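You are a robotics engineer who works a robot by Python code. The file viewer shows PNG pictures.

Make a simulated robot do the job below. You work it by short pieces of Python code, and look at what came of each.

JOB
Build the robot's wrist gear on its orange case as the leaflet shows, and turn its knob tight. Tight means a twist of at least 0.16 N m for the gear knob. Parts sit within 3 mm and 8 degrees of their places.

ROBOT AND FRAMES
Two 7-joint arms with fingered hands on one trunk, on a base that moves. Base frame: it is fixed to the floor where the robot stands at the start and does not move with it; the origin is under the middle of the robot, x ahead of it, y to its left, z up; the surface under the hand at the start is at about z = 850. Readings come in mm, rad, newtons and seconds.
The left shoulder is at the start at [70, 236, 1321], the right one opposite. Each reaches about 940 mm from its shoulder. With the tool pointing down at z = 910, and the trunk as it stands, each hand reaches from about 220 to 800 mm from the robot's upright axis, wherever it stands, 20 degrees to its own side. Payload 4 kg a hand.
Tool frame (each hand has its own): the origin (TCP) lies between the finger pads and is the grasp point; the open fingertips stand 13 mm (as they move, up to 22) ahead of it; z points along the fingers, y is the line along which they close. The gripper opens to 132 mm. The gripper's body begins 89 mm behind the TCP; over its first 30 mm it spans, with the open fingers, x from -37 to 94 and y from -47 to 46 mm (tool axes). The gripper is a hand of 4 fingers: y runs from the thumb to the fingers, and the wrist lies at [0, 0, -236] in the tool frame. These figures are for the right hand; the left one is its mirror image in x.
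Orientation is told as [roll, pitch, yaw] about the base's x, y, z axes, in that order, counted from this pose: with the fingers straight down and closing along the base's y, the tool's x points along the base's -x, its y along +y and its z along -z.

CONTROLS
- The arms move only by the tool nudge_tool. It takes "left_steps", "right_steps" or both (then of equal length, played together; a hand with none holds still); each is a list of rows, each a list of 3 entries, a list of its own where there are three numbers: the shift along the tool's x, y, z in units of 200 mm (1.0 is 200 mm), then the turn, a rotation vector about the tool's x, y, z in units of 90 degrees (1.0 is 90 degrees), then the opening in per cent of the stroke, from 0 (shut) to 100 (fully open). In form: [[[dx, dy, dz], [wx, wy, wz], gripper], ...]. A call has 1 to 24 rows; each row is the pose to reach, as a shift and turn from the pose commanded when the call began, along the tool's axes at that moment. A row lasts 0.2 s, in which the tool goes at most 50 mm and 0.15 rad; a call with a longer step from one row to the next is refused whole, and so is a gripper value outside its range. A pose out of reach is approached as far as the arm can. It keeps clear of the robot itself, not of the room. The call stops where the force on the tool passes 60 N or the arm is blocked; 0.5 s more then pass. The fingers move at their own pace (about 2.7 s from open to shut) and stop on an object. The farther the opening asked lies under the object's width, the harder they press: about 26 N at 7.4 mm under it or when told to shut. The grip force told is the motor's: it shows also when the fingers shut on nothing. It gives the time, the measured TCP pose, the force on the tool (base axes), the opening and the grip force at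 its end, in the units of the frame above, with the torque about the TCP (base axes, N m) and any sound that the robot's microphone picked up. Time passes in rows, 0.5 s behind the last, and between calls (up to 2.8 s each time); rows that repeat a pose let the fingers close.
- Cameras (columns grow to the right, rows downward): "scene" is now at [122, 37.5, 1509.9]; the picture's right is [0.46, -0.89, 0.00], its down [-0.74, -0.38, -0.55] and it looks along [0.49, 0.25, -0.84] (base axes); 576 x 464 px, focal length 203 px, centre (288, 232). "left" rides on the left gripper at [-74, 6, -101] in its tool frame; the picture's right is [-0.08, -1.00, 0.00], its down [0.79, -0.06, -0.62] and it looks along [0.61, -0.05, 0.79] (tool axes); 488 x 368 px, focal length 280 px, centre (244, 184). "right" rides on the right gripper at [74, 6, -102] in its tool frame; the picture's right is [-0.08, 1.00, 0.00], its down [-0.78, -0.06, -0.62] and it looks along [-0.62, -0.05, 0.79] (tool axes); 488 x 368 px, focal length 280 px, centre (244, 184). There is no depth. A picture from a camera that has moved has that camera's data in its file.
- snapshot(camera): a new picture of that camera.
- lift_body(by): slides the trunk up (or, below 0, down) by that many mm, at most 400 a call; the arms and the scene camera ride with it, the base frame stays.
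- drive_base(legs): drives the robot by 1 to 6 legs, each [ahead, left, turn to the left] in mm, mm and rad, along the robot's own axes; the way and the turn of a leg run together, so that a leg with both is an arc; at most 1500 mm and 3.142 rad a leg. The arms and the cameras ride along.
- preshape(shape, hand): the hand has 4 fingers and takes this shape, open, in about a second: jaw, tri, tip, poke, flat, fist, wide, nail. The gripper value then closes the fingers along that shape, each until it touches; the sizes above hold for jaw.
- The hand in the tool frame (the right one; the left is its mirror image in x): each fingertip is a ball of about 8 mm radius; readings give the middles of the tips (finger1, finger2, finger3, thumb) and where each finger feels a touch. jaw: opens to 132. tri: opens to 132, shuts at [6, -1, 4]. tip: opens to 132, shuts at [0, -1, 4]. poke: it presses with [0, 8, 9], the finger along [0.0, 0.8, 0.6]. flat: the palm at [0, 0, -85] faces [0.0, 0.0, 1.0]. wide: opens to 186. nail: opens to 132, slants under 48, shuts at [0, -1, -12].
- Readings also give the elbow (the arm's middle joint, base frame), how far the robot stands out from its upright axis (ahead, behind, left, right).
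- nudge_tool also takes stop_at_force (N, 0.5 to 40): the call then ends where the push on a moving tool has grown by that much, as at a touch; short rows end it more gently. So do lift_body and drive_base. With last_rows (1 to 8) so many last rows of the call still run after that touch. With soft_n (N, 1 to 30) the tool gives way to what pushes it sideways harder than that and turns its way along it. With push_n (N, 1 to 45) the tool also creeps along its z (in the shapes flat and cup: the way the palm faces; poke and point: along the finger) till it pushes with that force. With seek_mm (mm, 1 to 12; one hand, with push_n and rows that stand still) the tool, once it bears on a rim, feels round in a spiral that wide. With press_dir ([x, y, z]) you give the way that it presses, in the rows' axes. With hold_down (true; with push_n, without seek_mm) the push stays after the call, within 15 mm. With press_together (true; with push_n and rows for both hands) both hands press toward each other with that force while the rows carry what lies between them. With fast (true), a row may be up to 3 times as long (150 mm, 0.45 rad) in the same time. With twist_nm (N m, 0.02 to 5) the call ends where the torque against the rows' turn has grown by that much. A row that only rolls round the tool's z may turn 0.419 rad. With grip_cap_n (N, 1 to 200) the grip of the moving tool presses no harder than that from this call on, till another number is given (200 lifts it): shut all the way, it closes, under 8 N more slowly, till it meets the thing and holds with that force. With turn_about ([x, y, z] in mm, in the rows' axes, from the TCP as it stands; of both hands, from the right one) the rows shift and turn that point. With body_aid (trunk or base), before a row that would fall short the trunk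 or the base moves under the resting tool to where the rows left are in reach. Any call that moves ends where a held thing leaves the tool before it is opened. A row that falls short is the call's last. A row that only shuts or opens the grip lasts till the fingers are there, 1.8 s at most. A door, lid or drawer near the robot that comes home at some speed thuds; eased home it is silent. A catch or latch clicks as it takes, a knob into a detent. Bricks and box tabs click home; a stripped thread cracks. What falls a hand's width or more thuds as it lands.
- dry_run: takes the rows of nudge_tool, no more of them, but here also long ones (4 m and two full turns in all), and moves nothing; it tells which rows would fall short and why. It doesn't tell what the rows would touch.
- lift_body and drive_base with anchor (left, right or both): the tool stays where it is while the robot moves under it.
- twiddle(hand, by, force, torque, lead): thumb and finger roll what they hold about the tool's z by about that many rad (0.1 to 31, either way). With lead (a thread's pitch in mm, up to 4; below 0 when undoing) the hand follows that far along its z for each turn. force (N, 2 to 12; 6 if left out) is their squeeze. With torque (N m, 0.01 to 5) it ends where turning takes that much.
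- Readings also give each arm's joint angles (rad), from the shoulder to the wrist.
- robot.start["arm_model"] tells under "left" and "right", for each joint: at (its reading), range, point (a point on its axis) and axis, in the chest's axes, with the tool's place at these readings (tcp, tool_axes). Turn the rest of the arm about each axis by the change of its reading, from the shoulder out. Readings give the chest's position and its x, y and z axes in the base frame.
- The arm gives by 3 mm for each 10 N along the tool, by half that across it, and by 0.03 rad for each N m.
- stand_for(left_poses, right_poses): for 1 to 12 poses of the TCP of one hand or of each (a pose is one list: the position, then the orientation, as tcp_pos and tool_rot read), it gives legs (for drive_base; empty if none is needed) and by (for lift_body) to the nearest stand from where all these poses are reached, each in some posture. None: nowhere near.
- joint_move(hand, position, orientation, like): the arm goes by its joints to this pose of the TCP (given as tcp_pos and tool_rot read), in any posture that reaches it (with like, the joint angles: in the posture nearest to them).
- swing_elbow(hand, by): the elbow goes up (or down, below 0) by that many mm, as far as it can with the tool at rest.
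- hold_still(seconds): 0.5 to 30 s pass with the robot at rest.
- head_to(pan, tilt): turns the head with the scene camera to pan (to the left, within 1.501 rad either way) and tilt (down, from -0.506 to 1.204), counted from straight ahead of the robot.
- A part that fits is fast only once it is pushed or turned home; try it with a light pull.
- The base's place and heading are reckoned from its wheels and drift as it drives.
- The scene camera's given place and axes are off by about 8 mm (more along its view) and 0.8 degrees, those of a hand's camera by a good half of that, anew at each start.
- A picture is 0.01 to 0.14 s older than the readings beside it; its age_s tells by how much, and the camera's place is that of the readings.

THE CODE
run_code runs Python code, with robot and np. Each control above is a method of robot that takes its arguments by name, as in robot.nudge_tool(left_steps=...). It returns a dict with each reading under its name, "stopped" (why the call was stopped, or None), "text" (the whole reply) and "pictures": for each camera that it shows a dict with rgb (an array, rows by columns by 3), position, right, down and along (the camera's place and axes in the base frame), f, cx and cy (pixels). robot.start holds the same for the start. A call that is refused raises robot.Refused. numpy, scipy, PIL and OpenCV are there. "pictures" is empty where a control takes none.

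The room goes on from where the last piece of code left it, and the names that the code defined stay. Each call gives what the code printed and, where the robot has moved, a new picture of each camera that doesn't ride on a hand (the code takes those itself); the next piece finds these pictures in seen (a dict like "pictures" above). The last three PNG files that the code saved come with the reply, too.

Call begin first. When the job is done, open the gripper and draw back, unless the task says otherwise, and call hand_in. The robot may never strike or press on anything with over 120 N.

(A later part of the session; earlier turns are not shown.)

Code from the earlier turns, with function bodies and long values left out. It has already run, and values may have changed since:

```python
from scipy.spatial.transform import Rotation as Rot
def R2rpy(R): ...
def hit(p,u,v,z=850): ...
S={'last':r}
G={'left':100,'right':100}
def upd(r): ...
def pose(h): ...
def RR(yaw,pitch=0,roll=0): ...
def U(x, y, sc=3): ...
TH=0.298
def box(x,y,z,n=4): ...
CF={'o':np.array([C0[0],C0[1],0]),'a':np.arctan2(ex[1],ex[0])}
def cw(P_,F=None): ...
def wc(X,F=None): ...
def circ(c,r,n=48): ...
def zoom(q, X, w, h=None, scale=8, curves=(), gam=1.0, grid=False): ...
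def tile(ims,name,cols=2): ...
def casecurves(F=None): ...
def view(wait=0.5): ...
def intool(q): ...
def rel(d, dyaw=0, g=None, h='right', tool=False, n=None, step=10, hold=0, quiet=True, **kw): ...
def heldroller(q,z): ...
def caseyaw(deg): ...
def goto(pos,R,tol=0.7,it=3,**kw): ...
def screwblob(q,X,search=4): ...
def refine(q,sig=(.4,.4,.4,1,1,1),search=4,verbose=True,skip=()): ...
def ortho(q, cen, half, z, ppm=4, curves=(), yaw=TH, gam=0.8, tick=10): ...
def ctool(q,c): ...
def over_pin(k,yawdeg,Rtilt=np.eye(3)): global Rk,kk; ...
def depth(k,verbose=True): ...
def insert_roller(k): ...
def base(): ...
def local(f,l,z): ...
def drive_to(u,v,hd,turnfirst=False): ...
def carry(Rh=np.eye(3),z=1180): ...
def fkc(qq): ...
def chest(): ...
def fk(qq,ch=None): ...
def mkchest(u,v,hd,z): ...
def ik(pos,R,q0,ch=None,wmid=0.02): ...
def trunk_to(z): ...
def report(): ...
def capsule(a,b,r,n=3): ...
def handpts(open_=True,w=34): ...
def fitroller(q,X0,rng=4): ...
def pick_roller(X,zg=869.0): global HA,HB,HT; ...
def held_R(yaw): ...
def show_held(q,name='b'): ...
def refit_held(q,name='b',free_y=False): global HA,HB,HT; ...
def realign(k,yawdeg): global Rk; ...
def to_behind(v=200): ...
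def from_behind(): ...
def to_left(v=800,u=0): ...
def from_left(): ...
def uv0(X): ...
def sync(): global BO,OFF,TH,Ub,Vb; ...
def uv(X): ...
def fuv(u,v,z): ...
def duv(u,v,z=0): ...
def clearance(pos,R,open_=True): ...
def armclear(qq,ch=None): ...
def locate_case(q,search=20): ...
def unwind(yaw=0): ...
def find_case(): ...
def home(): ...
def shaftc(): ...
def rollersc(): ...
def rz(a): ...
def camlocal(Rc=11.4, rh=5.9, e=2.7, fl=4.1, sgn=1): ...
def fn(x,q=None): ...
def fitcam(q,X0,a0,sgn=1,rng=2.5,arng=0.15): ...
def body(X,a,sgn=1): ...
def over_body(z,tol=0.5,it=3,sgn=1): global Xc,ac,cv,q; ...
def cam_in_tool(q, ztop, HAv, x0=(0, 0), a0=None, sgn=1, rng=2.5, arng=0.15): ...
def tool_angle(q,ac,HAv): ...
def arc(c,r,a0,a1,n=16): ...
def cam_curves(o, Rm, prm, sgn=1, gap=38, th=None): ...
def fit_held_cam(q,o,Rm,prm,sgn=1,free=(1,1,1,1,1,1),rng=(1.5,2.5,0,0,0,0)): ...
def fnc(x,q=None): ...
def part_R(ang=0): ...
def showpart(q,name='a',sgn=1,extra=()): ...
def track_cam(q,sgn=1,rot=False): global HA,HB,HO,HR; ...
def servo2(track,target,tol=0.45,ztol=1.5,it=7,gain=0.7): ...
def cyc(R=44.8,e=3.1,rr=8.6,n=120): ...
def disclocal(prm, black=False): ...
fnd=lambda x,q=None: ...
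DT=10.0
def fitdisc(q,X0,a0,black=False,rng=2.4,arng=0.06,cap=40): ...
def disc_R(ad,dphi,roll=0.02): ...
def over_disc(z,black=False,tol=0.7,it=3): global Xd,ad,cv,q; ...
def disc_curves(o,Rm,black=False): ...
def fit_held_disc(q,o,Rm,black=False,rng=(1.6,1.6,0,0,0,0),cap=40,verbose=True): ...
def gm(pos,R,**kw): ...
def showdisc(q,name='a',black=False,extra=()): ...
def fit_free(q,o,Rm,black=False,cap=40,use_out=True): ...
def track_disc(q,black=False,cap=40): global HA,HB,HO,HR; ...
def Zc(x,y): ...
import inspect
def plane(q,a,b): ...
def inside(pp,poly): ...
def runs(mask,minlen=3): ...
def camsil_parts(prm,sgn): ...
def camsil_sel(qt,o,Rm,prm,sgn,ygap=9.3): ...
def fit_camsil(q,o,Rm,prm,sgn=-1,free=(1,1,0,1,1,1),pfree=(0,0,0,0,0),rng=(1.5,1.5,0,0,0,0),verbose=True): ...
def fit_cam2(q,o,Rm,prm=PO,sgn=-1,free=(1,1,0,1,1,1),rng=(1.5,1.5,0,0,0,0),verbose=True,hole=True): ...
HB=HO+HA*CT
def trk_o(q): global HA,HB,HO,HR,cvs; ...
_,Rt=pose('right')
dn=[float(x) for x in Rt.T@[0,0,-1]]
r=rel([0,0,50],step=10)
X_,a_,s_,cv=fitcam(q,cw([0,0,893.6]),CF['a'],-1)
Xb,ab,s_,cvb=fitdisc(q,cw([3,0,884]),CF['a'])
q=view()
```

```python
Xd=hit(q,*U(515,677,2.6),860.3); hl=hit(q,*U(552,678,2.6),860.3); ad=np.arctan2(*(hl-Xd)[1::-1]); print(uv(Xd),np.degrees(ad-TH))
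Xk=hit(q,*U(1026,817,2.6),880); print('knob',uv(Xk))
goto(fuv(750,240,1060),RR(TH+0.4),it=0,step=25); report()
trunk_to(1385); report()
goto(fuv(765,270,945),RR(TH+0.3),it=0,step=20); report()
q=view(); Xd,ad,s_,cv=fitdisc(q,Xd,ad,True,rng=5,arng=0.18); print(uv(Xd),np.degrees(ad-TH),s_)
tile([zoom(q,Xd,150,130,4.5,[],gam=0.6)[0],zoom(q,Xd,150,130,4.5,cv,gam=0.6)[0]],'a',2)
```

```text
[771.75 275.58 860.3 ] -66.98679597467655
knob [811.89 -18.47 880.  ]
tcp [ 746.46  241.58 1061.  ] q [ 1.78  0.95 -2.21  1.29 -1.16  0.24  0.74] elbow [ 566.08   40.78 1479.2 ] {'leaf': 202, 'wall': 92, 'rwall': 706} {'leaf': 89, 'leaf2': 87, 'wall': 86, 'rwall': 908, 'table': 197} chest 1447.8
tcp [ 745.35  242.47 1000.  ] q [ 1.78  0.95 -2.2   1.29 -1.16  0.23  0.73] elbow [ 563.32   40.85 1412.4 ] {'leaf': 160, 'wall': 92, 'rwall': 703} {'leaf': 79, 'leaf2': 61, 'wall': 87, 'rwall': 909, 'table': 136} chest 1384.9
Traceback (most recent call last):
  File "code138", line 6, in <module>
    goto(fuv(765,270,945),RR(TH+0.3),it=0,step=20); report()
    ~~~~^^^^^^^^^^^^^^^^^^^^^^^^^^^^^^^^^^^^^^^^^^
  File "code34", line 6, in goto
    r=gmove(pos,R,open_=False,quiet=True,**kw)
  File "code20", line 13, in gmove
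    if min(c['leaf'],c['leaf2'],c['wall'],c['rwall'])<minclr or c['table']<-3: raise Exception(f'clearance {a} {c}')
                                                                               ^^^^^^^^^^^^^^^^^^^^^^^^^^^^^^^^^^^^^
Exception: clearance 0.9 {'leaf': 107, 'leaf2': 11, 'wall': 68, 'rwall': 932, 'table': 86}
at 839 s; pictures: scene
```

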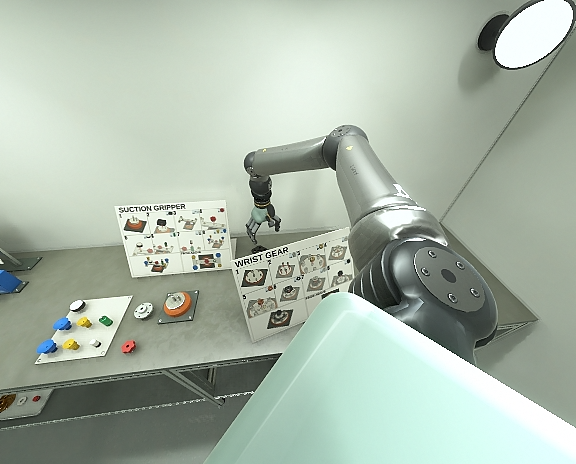

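```python
_handpts0=handpts
def handpts(open_=True,w=34):
    sh=S['last'].get('right_shape','tip')
    if sh!='jaw': return _handpts0(open_,w)
    w=132 if open_ else max(S['last']['right_width'],30); y=w/2
    Pn=[box((-40,40),(-47,47),(-170,-85)),box((50,96),(-15,22),(-135,-88),3),box((-42,42),(-42,42),(-290,-170)),box((-59,-40),(-18,18),(-152,-116),2)]
    for x in (-23,0,23): Pn+=[capsule((x,y+8,5),(x,min(y+22,80),-12),9),capsule((x,min(y+22,80),-12),(x,40+w*.25,-45),11)]
    Pn+=[capsule((0,-y-9,3.6),(0,max(-y-18,-80),-16),10),capsule((0,max(-y-18,-80),-16),(0,-43-w*.22,-45),13)]
    return np.vstack(Pn)
print(S['last'].get('right_shape'))
goto(fuv(762,268,945),RR(TH+0.3),it=0,step=20); report()
q=view(); Xd,ad,s_,cv=fitdisc(q,Xd,ad,True,rng=5,arng=0.18); print(uv(Xd),np.degrees(ad-TH),s_)
tile([zoom(q,Xd,150,130,4.5,[],gam=0.6)[0],zoom(q,Xd,150,130,4.5,cv,gam=0.6)[0]],'a',2)
```

```text
jaw
tcp [760.69 268.84 943.3 ] q [ 1.59  0.82 -2.15  1.06 -1.07  0.28  0.79] elbow [ 568.22   90.23 1373.8 ] {'leaf': 155, 'wall': 74, 'rwall': 737} {'leaf': 107, 'leaf2': 39, 'wall': 70, 'rwall': 920, 'table': 79} chest 1386.6
[772.03 276.28 859.99] -74.18189960454866 13.394599357893169
at 840 s; pictures: scene, a.png
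```

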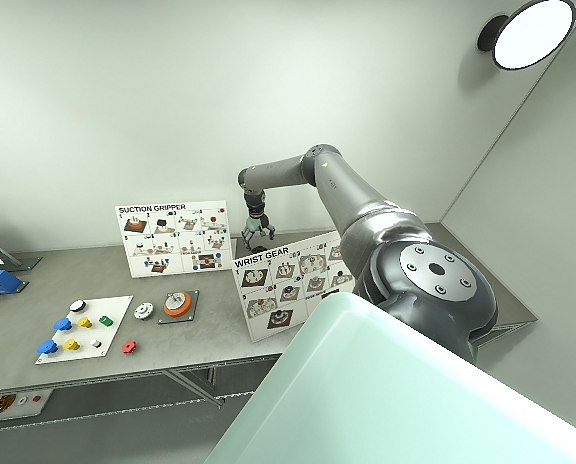

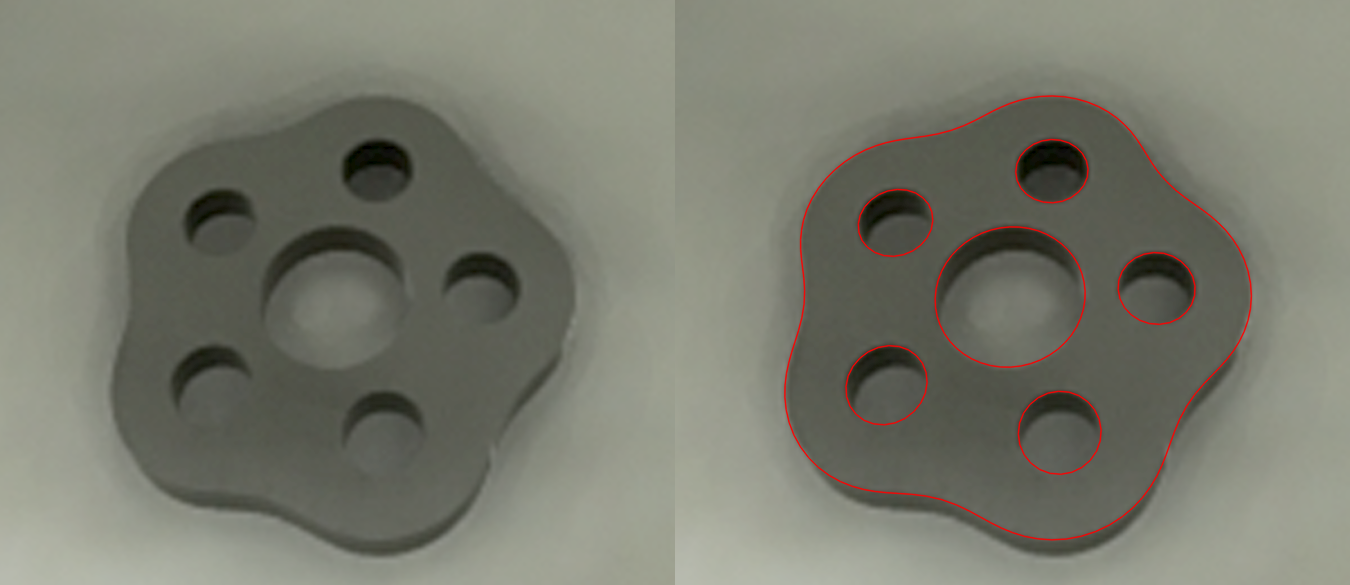

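```python
def dry(path,h='right'):
    p0,Rc=pose(h); rows=[]
    for pos,R in path:
        rows.append([list(map(float,Rc.T@(np.array(pos)-p0)/200)),list(map(float,Rot.from_matrix(Rc.T@R).as_rotvec()/(np.pi/2))),float(G[h])])
    r=robot.dry_run(**{h+'_steps':rows}); print(r['text'][:600]); return r
Rd=disc_R(ad,180)
path=[(fuv(772,276,865),Rd),(fuv(765,260,900),Rd),(fuv(735,100,905),RR(TH+0.2)),(fuv(735,-60,905),RR(TH+0.1)),(fuv(660,-170,940),RR(TH)),(fuv(560,-250,960),RR(TH)),(fuv(502,-266,950),RR(TH)),(fuv(502,-266,900),RR(TH))]
dry(path)
for (ub,vb,hd) in [(2,200,0.785),(2,100,0.785),(2,0,0.785)]:
    ch=(fuv(ub,vb,1385),rz(TH+hd)); qq=np.array(S['last']['right_joint angles']); print(ub,vb,hd)
    for pos,R in path:
        qq,er=ik(pos,R,qq,ch); print('  ',uv(pos).round(0),qq,round(er,1),armclear(qq,ch)['leaf'],clearance(pos,R,False)['leaf'],clearance(pos,R,False)['leaf2'])
```

```text
every row is in reach
right fingertips at the last pose, as now bent (base frame): [[495.0, -93.0, 894.0], [518.0, -87.0, 894.0], [540.0, -82.0, 894.0], [544.0, -194.0, 894.0]]
2 200 0.785
   [772. 276. 865.] [ 1.28  0.68 -1.87  0.64 -1.09  0.24  0.57] 0.0 94 156 47
   [765. 260. 900.] [ 1.37  0.82 -1.87  0.89 -1.12  0.18  0.64] 0.0 122 128 55
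   [735. 100. 905.] [ 1.25  1.26 -1.7   1.28 -1.13  0.03  0.61] 0.0 80 66 208
   [735. -60. 905.] [ 0.81  1.49 -1.33  1.2  -1.07  0.13  0.42] 0.0 50 37 369
   [ 660. -170.  940.] [ 0.18  1.87 -1.19  1.51 -0.58  0.34  0.7 ] 0.0 92 72 485
   [ 560. -250.  960.] [ 0.    2.06 -1.54  1.71 -0.03  0.35  0.79] 0.0 183 107 582
   [ 502. -266.  950.] [-0.17  2.06 -1.64  1.79  0.24  0.26  0.81] 0.0 215 121 611
   [ 502. -266.  900.] [-0.19  1.92 -1.6   1.7   0.22  0.22  0.82] 0.0 197 113 604
2 100 0.785
   [772. 276. 865.] [ 1.29  0.29 -2.55  0.27 -0.75  0.84  1.02] 0.2 52 156 47
   [765. 260. 900.] [ 1.39  0.45 -2.13  0.51 -1.07  0.47  0.73] 0.0 105 128 55
   [735. 100. 905.] [ 1.37  1.04 -1.83  1.2  -1.13  0.05  0.77] 0.0 80 66 208
   [735. -60. 905.] [ 1.13  1.37 -1.58  1.28 -1.12  0.04  0.6 ] 0.0 50 37 369
   [ 660. -170.  940.] [ 0.07  1.83 -0.89  1.66 -0.75  0.19  0.83] 0.0 92 72 485
   [ 560. -250.  960.] [ 0.29  2.07 -1.42  1.92 -0.43  0.16  0.79] 0.0 183 107 582
   [ 502. -266.  950.] [ 0.06  2.12 -1.5   2.03 -0.13  0.09  0.81] 0.0 215 121 611
   [ 502. -266.  900.] [-0.04  1.98 -1.46  1.94 -0.07  0.03  0.83] 0.0 197 113 604
2 0 0.785
   [772. 276. 865.] [ 1.3   0.17 -2.55  0.26 -0.7   0.78  1.16] 19.1 41 156 47
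   [765. 260. 900.] [ 1.36  0.19 -2.55  0.28 -0.8   0.82  1.09] 10.1 69 128 55
   [735. 100. 905.] [ 1.41  0.78 -1.9   1.   -1.13  0.13  0.86] 0.0 80 66 208
   [735. -60. 905.] [ 1.31  1.18 -1.76  1.26 -1.13  0.03  0.78] 0.0 50 37 369
   [ 660. -170.  940.] [-0.45  1.77 -0.2   1.72 -0.9   0.08  0.99] 0.0 92 72 485
   [ 560. -250.  960.] [ 0.33  1.98 -1.19  2.06 -0.67  0.01  0.96] 0.0 183 107 582
   [ 502. -266.  950.] [ 0.34  2.04 -1.37  2.19 -0.52 -0.09  0.94] 0.0 215 121 611
   [ 502. -266.  900.] [ 0.13  1.92 -1.3   2.1  -0.39 -0.14  0.94] 0.0 197 113 604
at 840 s; pictures: scene
```

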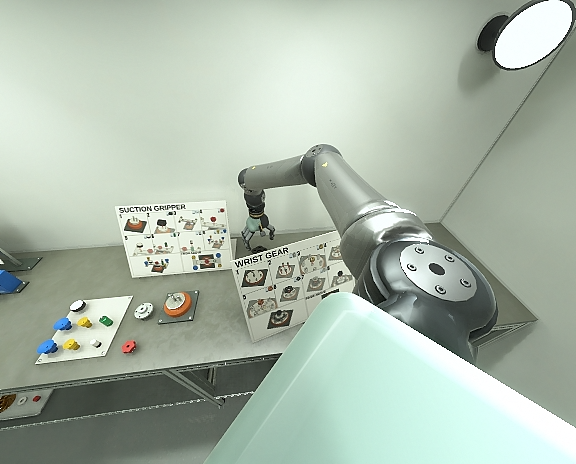

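```python
WAY=[(765,255,905,0.25),(748,100,908,0.2),(750,-70,912,0.1),(680,-180,945,0.05),(570,-255,960,0)]
for u_,v_,z_,y_ in WAY:
    r=goto(fuv(u_,v_,z_),RR(TH+y_),it=0,step=22); assert not r['stopped']; report()
goto(cw([0,-10,985]),RR(caseyaw(0)),it=0); report()
q=view()
try: locate_case(q)
finally: tile([zoom(q,(244,184),488,368,2.4,casecurves(),gam=0.9)[0]],'b',1)
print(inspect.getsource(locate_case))
```

```text
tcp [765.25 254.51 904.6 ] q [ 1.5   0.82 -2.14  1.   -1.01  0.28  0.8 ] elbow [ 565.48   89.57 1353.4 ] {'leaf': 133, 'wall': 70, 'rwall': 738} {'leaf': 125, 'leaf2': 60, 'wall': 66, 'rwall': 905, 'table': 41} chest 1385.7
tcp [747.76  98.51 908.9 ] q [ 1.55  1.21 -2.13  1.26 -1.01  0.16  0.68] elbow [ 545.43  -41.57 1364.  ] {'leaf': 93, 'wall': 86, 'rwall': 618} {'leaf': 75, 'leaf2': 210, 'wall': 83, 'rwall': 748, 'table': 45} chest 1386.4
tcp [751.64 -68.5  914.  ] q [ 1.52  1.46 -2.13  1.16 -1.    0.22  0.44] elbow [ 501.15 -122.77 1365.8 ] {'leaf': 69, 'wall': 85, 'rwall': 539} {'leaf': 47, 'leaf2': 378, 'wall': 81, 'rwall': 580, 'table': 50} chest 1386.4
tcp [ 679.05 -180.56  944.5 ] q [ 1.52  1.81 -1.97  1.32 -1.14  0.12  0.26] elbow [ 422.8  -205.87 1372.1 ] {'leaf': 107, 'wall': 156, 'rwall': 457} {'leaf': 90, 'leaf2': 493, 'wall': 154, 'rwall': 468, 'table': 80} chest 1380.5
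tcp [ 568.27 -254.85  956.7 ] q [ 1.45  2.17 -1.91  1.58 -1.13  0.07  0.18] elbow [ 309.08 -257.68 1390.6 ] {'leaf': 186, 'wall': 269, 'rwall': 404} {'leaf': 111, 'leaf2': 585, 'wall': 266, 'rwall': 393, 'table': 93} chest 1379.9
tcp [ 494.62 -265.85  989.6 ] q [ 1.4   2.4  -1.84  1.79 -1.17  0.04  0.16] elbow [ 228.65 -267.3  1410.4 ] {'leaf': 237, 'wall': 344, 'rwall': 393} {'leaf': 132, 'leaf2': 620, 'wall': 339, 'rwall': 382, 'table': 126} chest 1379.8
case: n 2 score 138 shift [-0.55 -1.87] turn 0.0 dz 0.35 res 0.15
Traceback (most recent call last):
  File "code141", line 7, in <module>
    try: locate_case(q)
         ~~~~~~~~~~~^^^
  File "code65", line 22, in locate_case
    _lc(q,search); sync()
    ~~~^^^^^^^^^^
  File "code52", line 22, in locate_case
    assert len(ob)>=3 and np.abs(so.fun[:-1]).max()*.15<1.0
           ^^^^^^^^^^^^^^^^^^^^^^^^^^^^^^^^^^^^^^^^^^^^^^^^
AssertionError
at 852 s; pictures: scene, b.png
```

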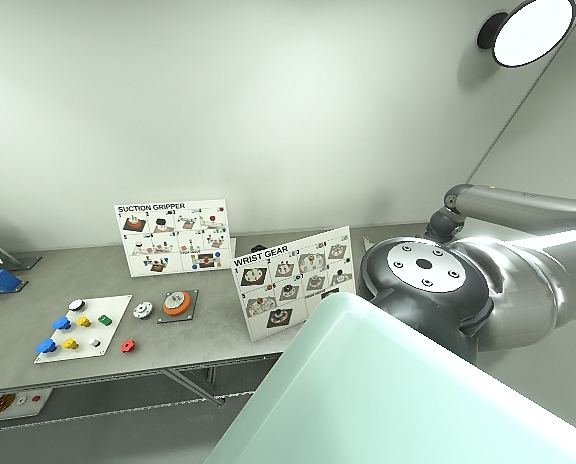

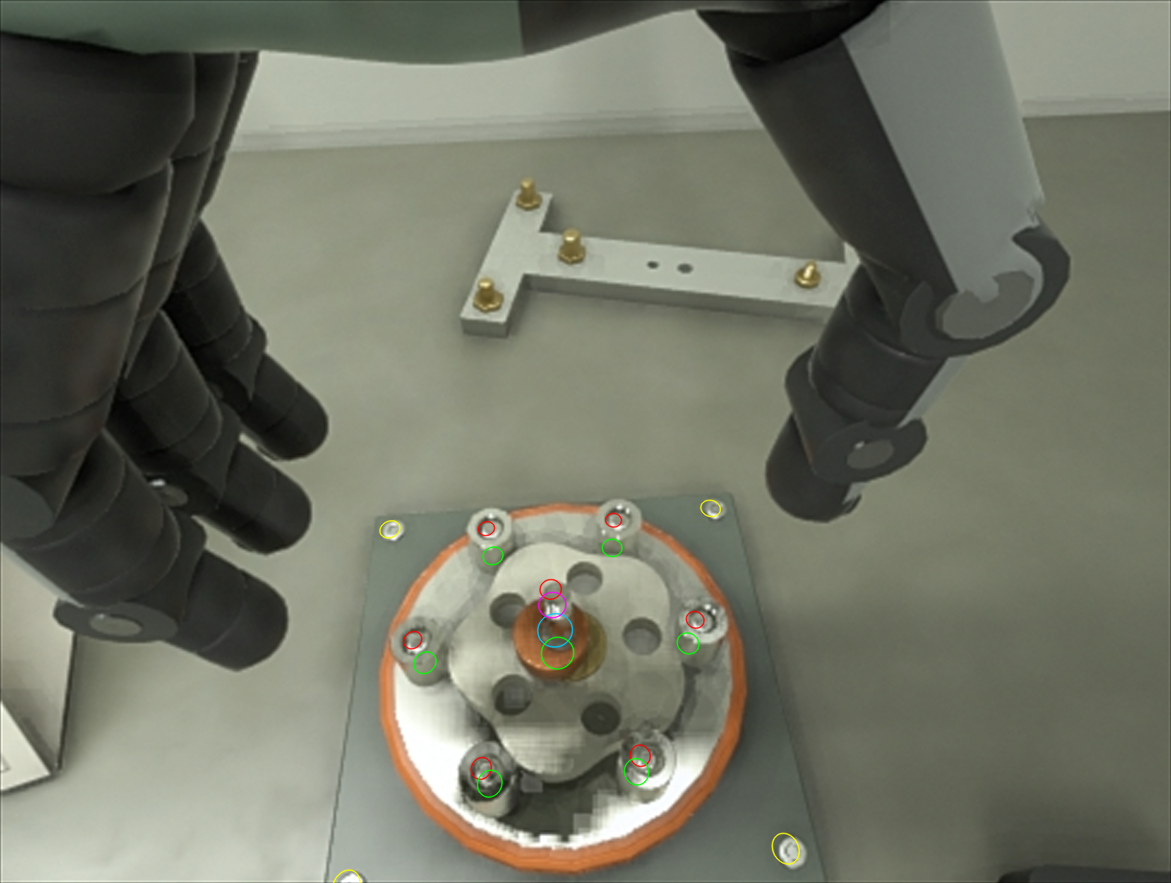

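```python
goto(cw([0,-36,975]),RR(caseyaw(0)),it=0); report()
q=view()
try: locate_case(q)
finally: tile([zoom(q,(244,184),488,368,2.4,casecurves(),gam=0.9)[0]],'b',1)
# rehearse the height of release and see which screws show
goto(cw([0,0,945]),RR(caseyaw(0)),it=0); report(); q=refine(view())
```

```text
tcp [ 467.26 -265.61  975.7 ] q [ 1.39  2.45 -1.9   1.85 -1.11  0.02  0.15] elbow [ 210.97 -266.28 1414.8 ] {'leaf': 246, 'wall': 371, 'rwall': 391} {'leaf': 135, 'leaf2': 626, 'wall': 367, 'rwall': 382, 'table': 112} chest 1379.9
case: n 4 score 206 shift [-0.92 -1.63] turn -0.0004 dz -0.25 res 0.16
tcp [ 500.37 -266.42  942.7 ] q [ 1.45  2.33 -1.99  1.71 -1.05  0.02  0.15] elbow [ 256.57 -266.71 1395.6 ] {'leaf': 217, 'wall': 336, 'rwall': 393} {'leaf': 120, 'leaf2': 611, 'wall': 334, 'rwall': 382, 'table': 79} chest 1379.9
screws [0, 1] res 0.06 shift [ 0.05  0.2  -0.27]
at 855 s; pictures: scene, b.png
```

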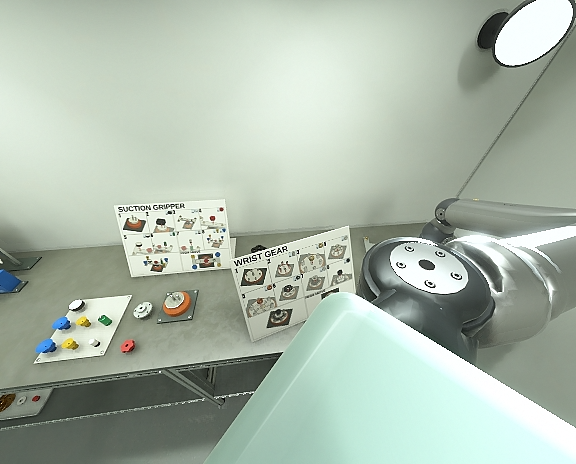

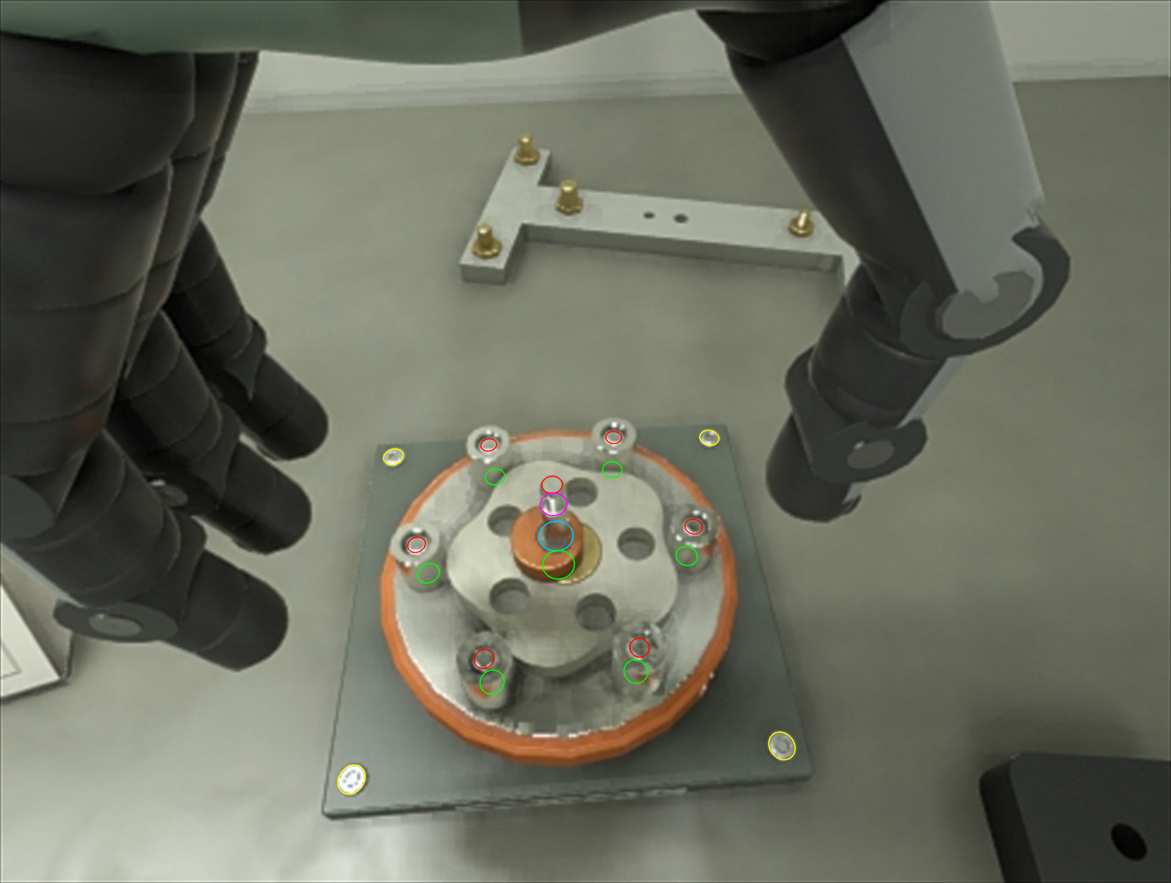

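```python
for u_,v_,z_,y_ in WAY[::-1]:
    r=goto(fuv(u_,v_,z_),RR(TH+y_),it=0,step=25); assert not r['stopped']
report()
DG=np.array([0,2.0,4.])
Rd=disc_R(ad,180,0.012)
goto(Xd+[0,0,25]-Rd@DG,Rd,it=1); report()
over_disc(25,True,it=1)
Rd=disc_R(ad,180,0.012); print('yaw err',Rot.from_matrix(Rd@q['tool'][1].T).as_rotvec()*57.3)
over_disc(5,True); report()
tile([zoom(q,(244,170),360,300,3.6,cv,gam=0.7)[0]],'a',1)
print(S['last']['right_fingertips'],S['last'].get('right_touch'))
```

```text
tcp [766.73 257.23 904.6 ] q [ 1.48  0.82 -2.07  0.98 -1.04  0.25  0.78] elbow [ 564.94   90.45 1347.5 ] {'leaf': 133, 'wall': 70, 'rwall': 738} {'leaf': 127, 'leaf2': 57, 'wall': 65, 'rwall': 908, 'table': 41} chest 1386.0
tcp [773.18 276.54 887.8 ] q [ 1.42  0.73 -2.08  0.85 -1.01  0.3   0.74] elbow [ 560.98  120.5  1330.7 ] {'leaf': 120, 'wall': 63, 'rwall': 747} {'leaf': 145, 'leaf2': 43, 'wall': 58, 'rwall': 927, 'table': 24} chest 1386.0
  err tool [-0.55  0.16 -1.12] 13.2 top z 859.59 -74.2
yaw err [-0.13  0.16  0.28]
  err tool [-0.63  0.17 19.05] 13.4 top z 859.52 -74.3
  err tool [-1.29 -0.52 -0.11] 14.0 top z 860.03 -74.3
  err tool [-0.65 -0.27  0.02] 14.0 top z 859.72 -74.3
  err tool [-0.64 -0.3   0.03] 14.4 top z 859.71 -74.3
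tcp [773.86 276.78 868.8 ] q [ 1.38  0.7  -2.08  0.78 -0.98  0.33  0.73] elbow [ 555.2   130.39 1317.1 ] {'leaf': 106, 'wall': 63, 'rwall': 750} {'leaf': 156, 'leaf2': 46, 'wall': 57, 'rwall': 927, 'table': 5} chest 1386.0
[[23.4, 53.1, 5.3], [0.2, 53.7, 5.4], [-22.7, 54.3, 5.0], [0.5, -56.6, 4.1]] None
at 872 s; pictures: scene, a.png
```

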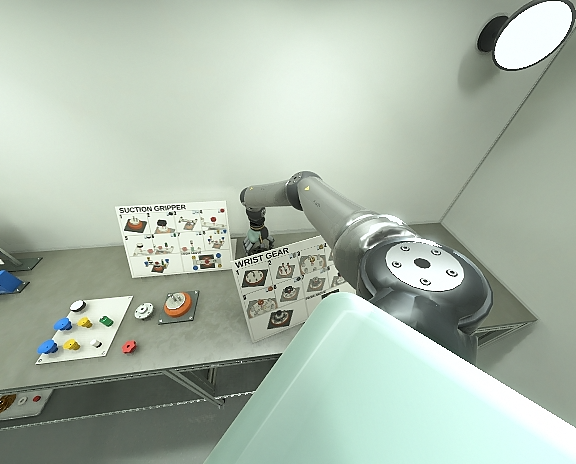

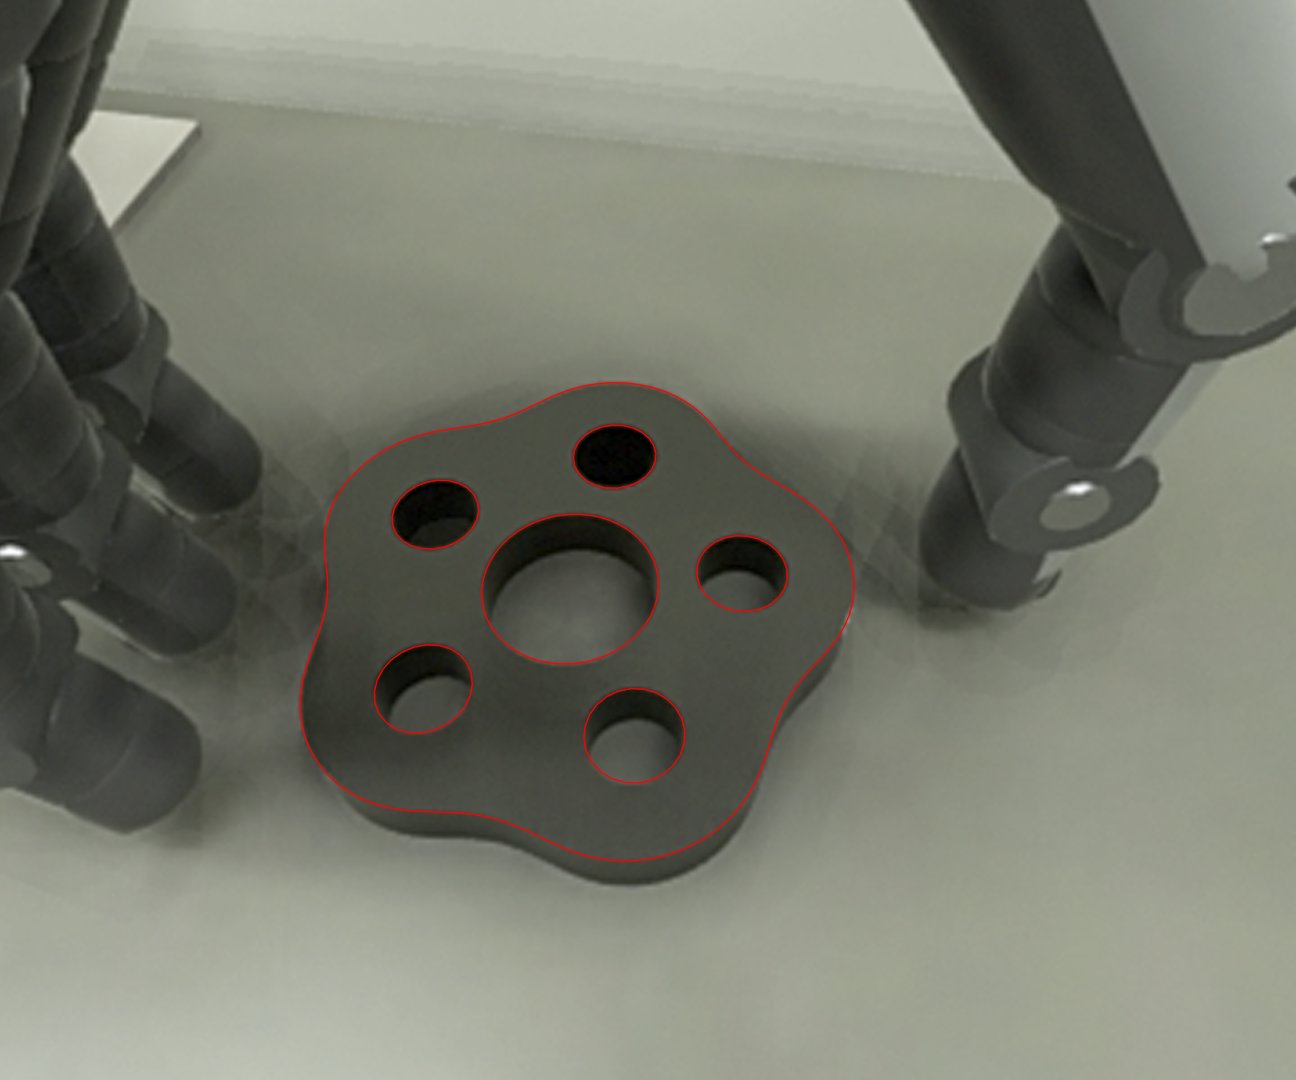

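```python
r=rel([0,0,0],g=62,hold=1,grip_cap_n=14)
r=rel([0,0,0],hold=7,push_n=6,quiet=False); print(r['right_fingertips'],r['right_mean force'])
q=view(); Xd,ad,s_,cv=fitdisc(q,Xd,ad,True); t0,Rt=q['tool']; print('disc top in tool',Rt.T@(Xd-t0),Xd[2],s_)
```

```text
right t 875.6 pos [660.1, 453.3, 863.3] rot [0.012, -0.005, 0.514] F [0.7, -1.4, 5.4] M [-0.03, 0.06, 0.02] w 81.4 gf 0.1 stop None
   | right_touch: [[24.8, 50.3, 13.6], [1.1, 51.3, 13.8], -, [2.2, -56.1, 12.9]]
   | right joints allow a turn about the tool's z of: [2.793, -4.014]
[[22.7, 47.8, 4.5], [0.1, 48.8, 5.2], [-22.7, 48.9, 4.9], [0.3, -50.3, 2.6]] [0.52, -0.44, 3.25]
disc top in tool [0.74 1.53 3.4 ] 859.8076578024661 14.468490208404283
at 876 s; pictures: scene
```

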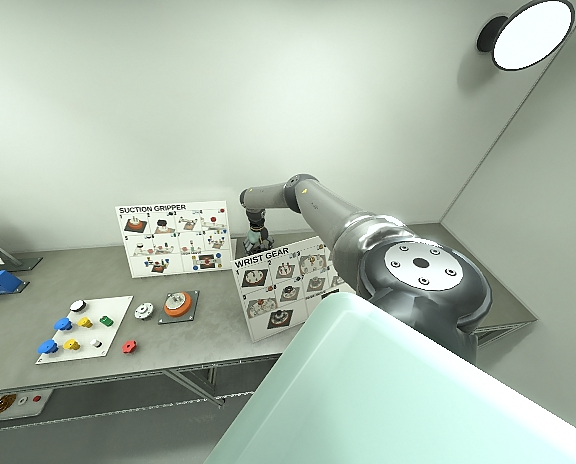

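```python
r=rel([0,0,0],g=0,hold=3,push_n=6,grip_cap_n=14,quiet=False); print(r['right_fingertips'],r['right_mean force'])
q=view(); Xd,ad,s_,cv=fitdisc(q,Xd,ad,True); t0,Rt=q['tool']; HO=Rt.T@(Xd-t0); HR=Rt.T@rz(ad); print('disc top in tool',HO,s_)
r=rel([0,0,10],step=4,quiet=False)
q=view(); o,Rm,s_=fit_held_disc(q,HO,HR,True); print(S['last']['right_mean force'],S['last']['right_gripper_force'])
q=view(4); o2,Rm2,s_=fit_held_disc(q,o,Rm,True); print(S['last']['right_mean force'],S['last']['right_gripper_force'],S['last']['right_fingertips'],S['last'].get('right_touch'))
HO,HR=o2,Rm2; HA=-HR[:,2]; HB=HO+HA*DT
tile([zoom(q,(244,170),360,300,3.6,[ctool(q,c) for c in disc_curves(HO,HR,True)],gam=0.7)[0]],'a',1)
```

```text
right t 877.4 pos [660.5, 453.7, 863.5] rot [0.016, -0.007, 0.516] F [0.3, -0.2, 5.5] M [0.01, 0.01, 0.01] w 69.2 gf 12.8 stop None
   | right_touch: [[24.0, 39.4, 12.0], [0.4, 38.9, 10.2], [-19.9, 36.5, 9.8], [2.1, -46.2, 9.0]]
   | right joints allow a turn about the tool's z of: [2.793, -4.014]
[[22.8, 40.4, 5.2], [-0.5, 40.5, 4.5], [-22.8, 40.7, 4.8], [-0.6, -47.8, 2.6]] [-0.19, 0.03, 5.78]
disc top in tool [1.   1.32 3.41] 13.533610400490947
right t 879.0 pos [658.7, 452.1, 870.5] rot [0.013, -0.002, 0.515] F [-0.6, 0.2, -3.4] M [0.0, 0.0, 0.04] w 65.8 gf 14.1 stop None
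   | right_touch: [[20.4, 34.6, 4.8], [-1.7, 35.0, 5.2], [-19.8, 34.1, 4.5], [0.9, -37.9, 2.8]]
   | right joints allow a turn about the tool's z of: [2.793, -4.014]
d [-0.17 -0.15  0.37  0.15  0.    0.12] 14.1 o [0.83 1.18 3.78] up [ -0.67   1.74 -99.98]
[-0.13, 0.12, -2.63] 14.1
d [ 0.04 -0.01 -0.02 -0.    0.04  0.02] 14.4 o [0.87 1.16 3.75] up [ -0.8    1.72 -99.98]
[0.02, -0.01, -2.26] 13.6 [[22.8, 40.4, 5.2], [-0.3, 40.1, 5.1], [-23.2, 39.3, 5.6], [0.0, -44.3, 2.9]] [[21.2, 35.2, 5.4], [-0.2, 35.2, 5.2], [-19.8, 33.1, 5.5], [1.0, -37.8, 2.7]]
at 883 s; pictures: scene, a.png
```

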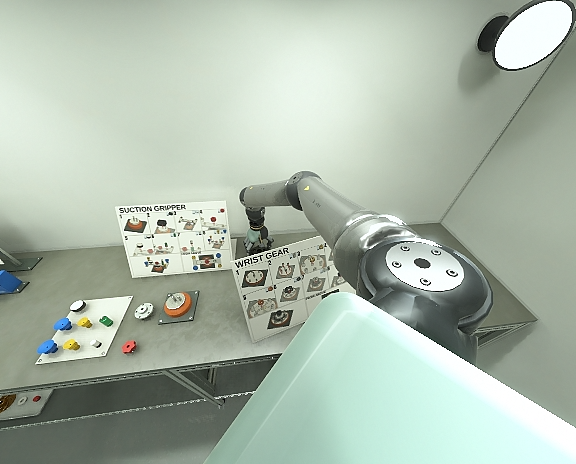

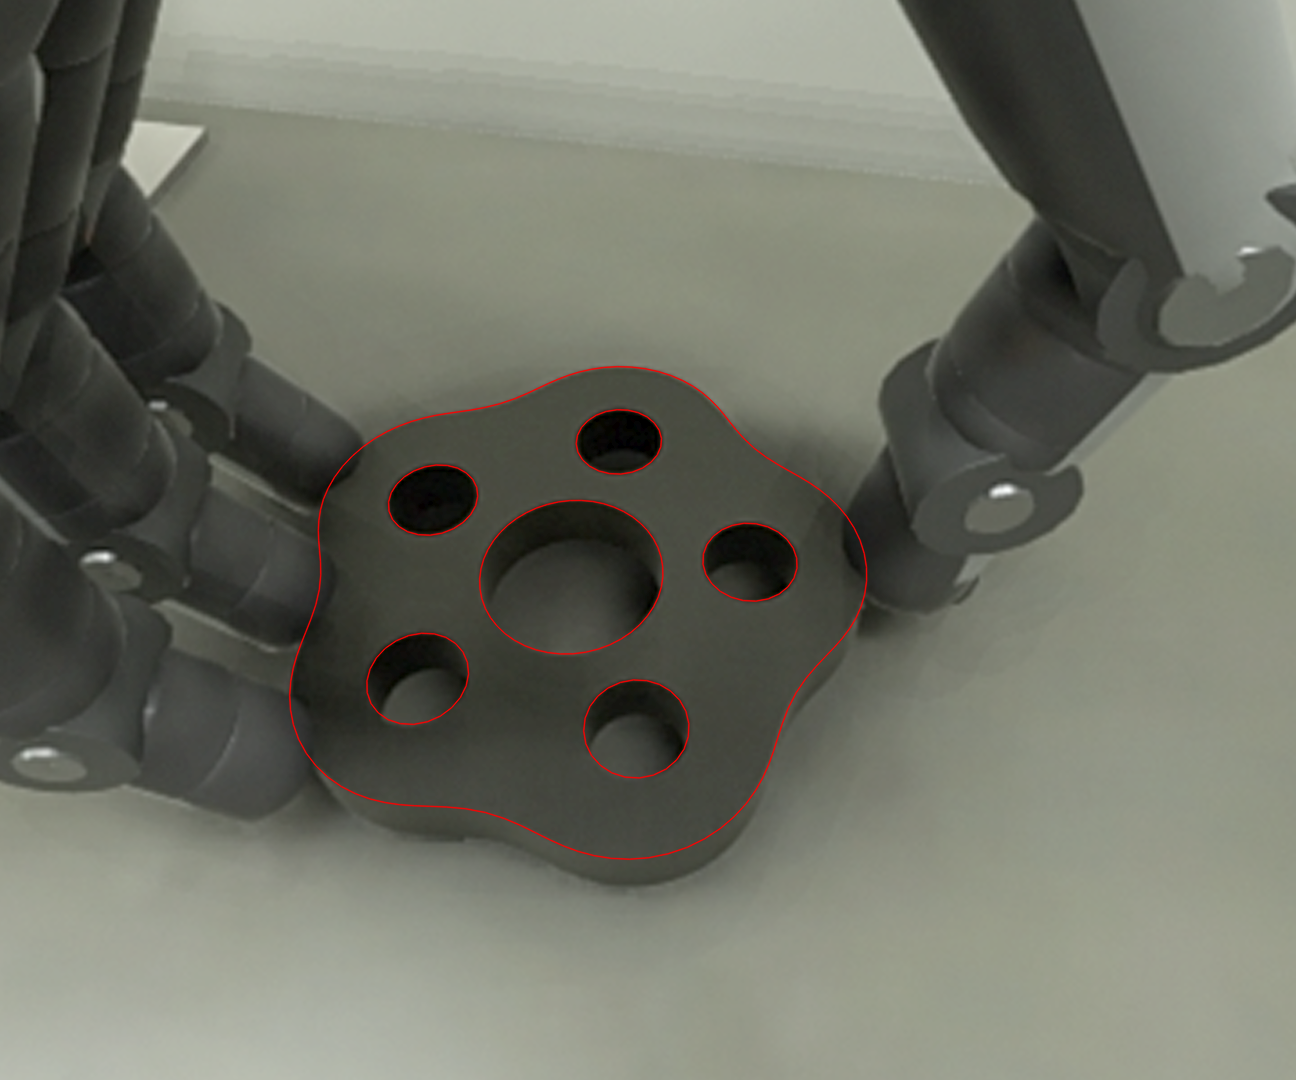

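```python
def gripok(r,wmin=63):
    t=r.get('right_touch'); ok=(not r['stopped']) and r['right_width']>wmin and t is not None and t[3] is not None and sum(x is not None for x in t)>=3
    print('w',r['right_width'],'gf',r['right_gripper_force'],'Fz',r['right_contact_force'][2],t); assert ok
r=rel([0,0,22],step=10); gripok(r)
for u_,v_,z_,y_ in WAY[1:]:
    r=goto(fuv(u_,v_,z_),RR(TH+y_),it=0,step=20); gripok(r)
Rp=part_R(0); print(R2rpy(rz(-TH)@Rp))
r=goto(cw([-3,0,932])-Rp@HB,Rp,it=0,step=15); gripok(r)
q=refine(view()); o,Rm,s_=fit_held_disc(q,HO,HR,True)
assert np.abs(o-HO).max()<1.5 and s_>9
HO,HR=o,Rm; HA=-HR[:,2]; HB=HO+HA*DT
print('HB',wc(ctool(q,HB)),'rot',Rot.from_matrix(rz(-CF['a'])@q['tool'][1]@HR).as_rotvec()*57.3)
showdisc(q,black=True)
```

```text
w 66.3 gf 14.2 Fz -1.4 [[21.4, 34.9, 4.6], [-1.0, 34.7, 5.1], [-19.7, 34.4, 4.7], [0.9, -38.8, 2.1]]
w 66.2 gf 13.7 Fz -2.6 [[21.0, 35.3, 4.4], [0.0, 34.9, 5.2], [-19.7, 33.5, 5.6], [0.6, -37.7, 2.9]]
w 66.2 gf 14.0 Fz -2.1 [[21.3, 35.2, 5.2], [-0.1, 35.0, 4.8], [-19.7, 34.0, 5.2], [0.4, -37.6, 3.1]]
w 66.2 gf 13.7 Fz -1.8 [[21.6, 35.8, 4.9], [-0.4, 34.8, 4.9], [-20.0, 33.8, 4.7], [1.2, -37.6, 2.7]]
w 66.2 gf 13.9 Fz -2.6 [[20.6, 35.0, 5.1], [-0.4, 34.9, 4.8], [-19.9, 34.1, 5.1], [0.9, -37.8, 2.9]]
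[ 0.02 -0.01  0.  ]
w 66.2 gf 14.1 Fz -2.6 [[20.0, 35.1, 5.4], [-0.7, 33.8, 4.9], [-19.4, 33.4, 4.9], [0.9, -37.5, 2.6]]
no screws
d [-0.18 -0.18  0.7  -0.14 -0.21  0.07] 18.9 o [0.68 0.98 4.45] up [ -0.09   1.24 -99.99]
HB [ -2.43   1.56 930.15] rot [ 0.64 -0.03 -0.57]
at 896 s; pictures: scene, a.png
```

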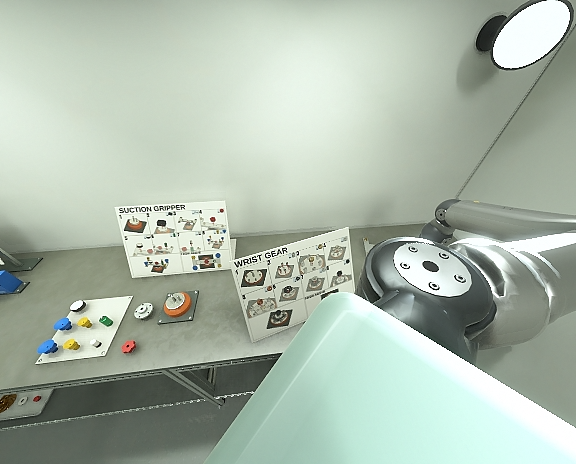

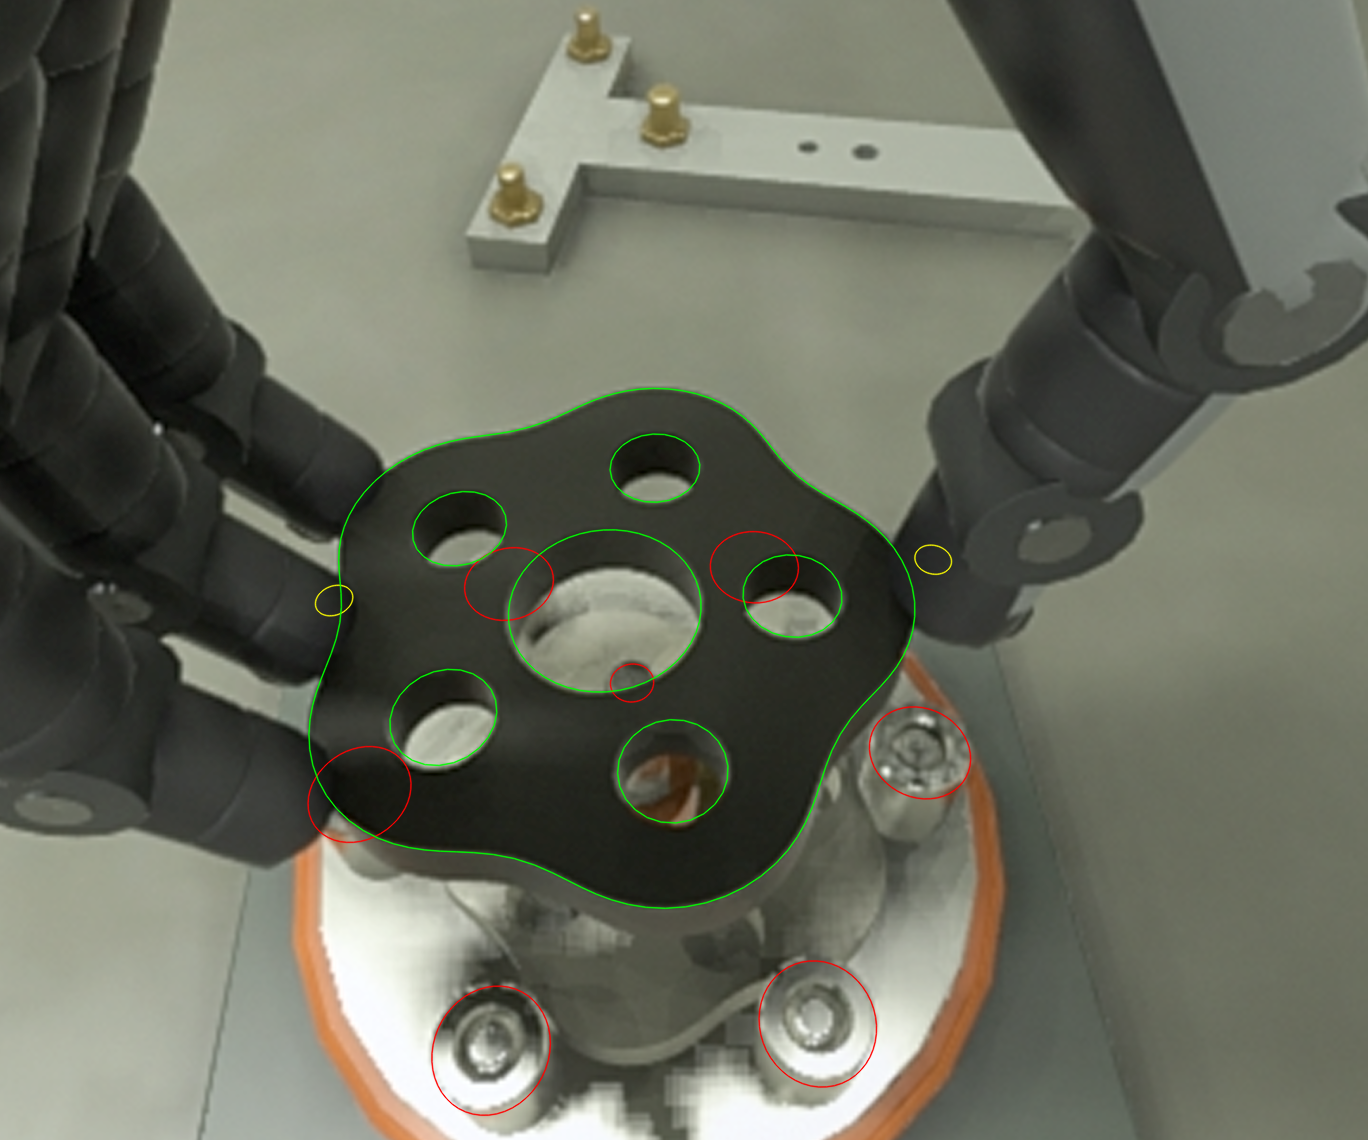

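```python
e_=cw([-3,0,897.5])-ctool(q,HB)
r=rel(e_,0.008,step=5,stop_at_force=3); gripok(r)
def trk_b(q):
    global HO,HR,HA,HB
    o,Rm,s_=fit_held_disc(q,HO,HR,True,rng=(0,0,0,0,0,0),verbose=False)
    assert np.abs(o-HO).max()<1.5 and s_>9,('slip',o-HO,s_)
    d=o-HO; HO,HR=o,Rm; HA=-HR[:,2]; HB=HO+HA*DT; return d,s_
q,e_=servo2(trk_b,cw([-3,0,897]),tol=0.5,it=3,gain=0.8)
print('HB',wc(ctool(q,HB)),'rot',Rot.from_matrix(rz(-CF['a'])@q['tool'][1]@HR).as_rotvec()*57.3,HO)
showdisc(q,black=True,extra=[(cw(circ([-3,0,893.6],11.95)),3)])
```

```text
w 66.2 gf 13.6 Fz -2.7 [[20.6, 34.6, 5.3], [-0.1, 35.7, 5.0], [-20.0, 34.7, 5.0], [0.5, -37.6, 3.1]]
no screws
  err(case) [-0.89  0.53 -0.29] n None trk [-0.17 -0.06  0.26] 16.5 F [-0.31, 0.02, -2.69]
no screws
  err(case) [ 0.31  0.01 -1.33] n None trk [ 0.05 -0.06 -0.06] 17.2 F [-0.21, -0.37, -2.33]
HB [ -3.31  -0.01 898.33] rot [ 0.67 -0.18 -0.34] [0.56 0.86 4.65]
at 900 s; pictures: scene, a.png
```

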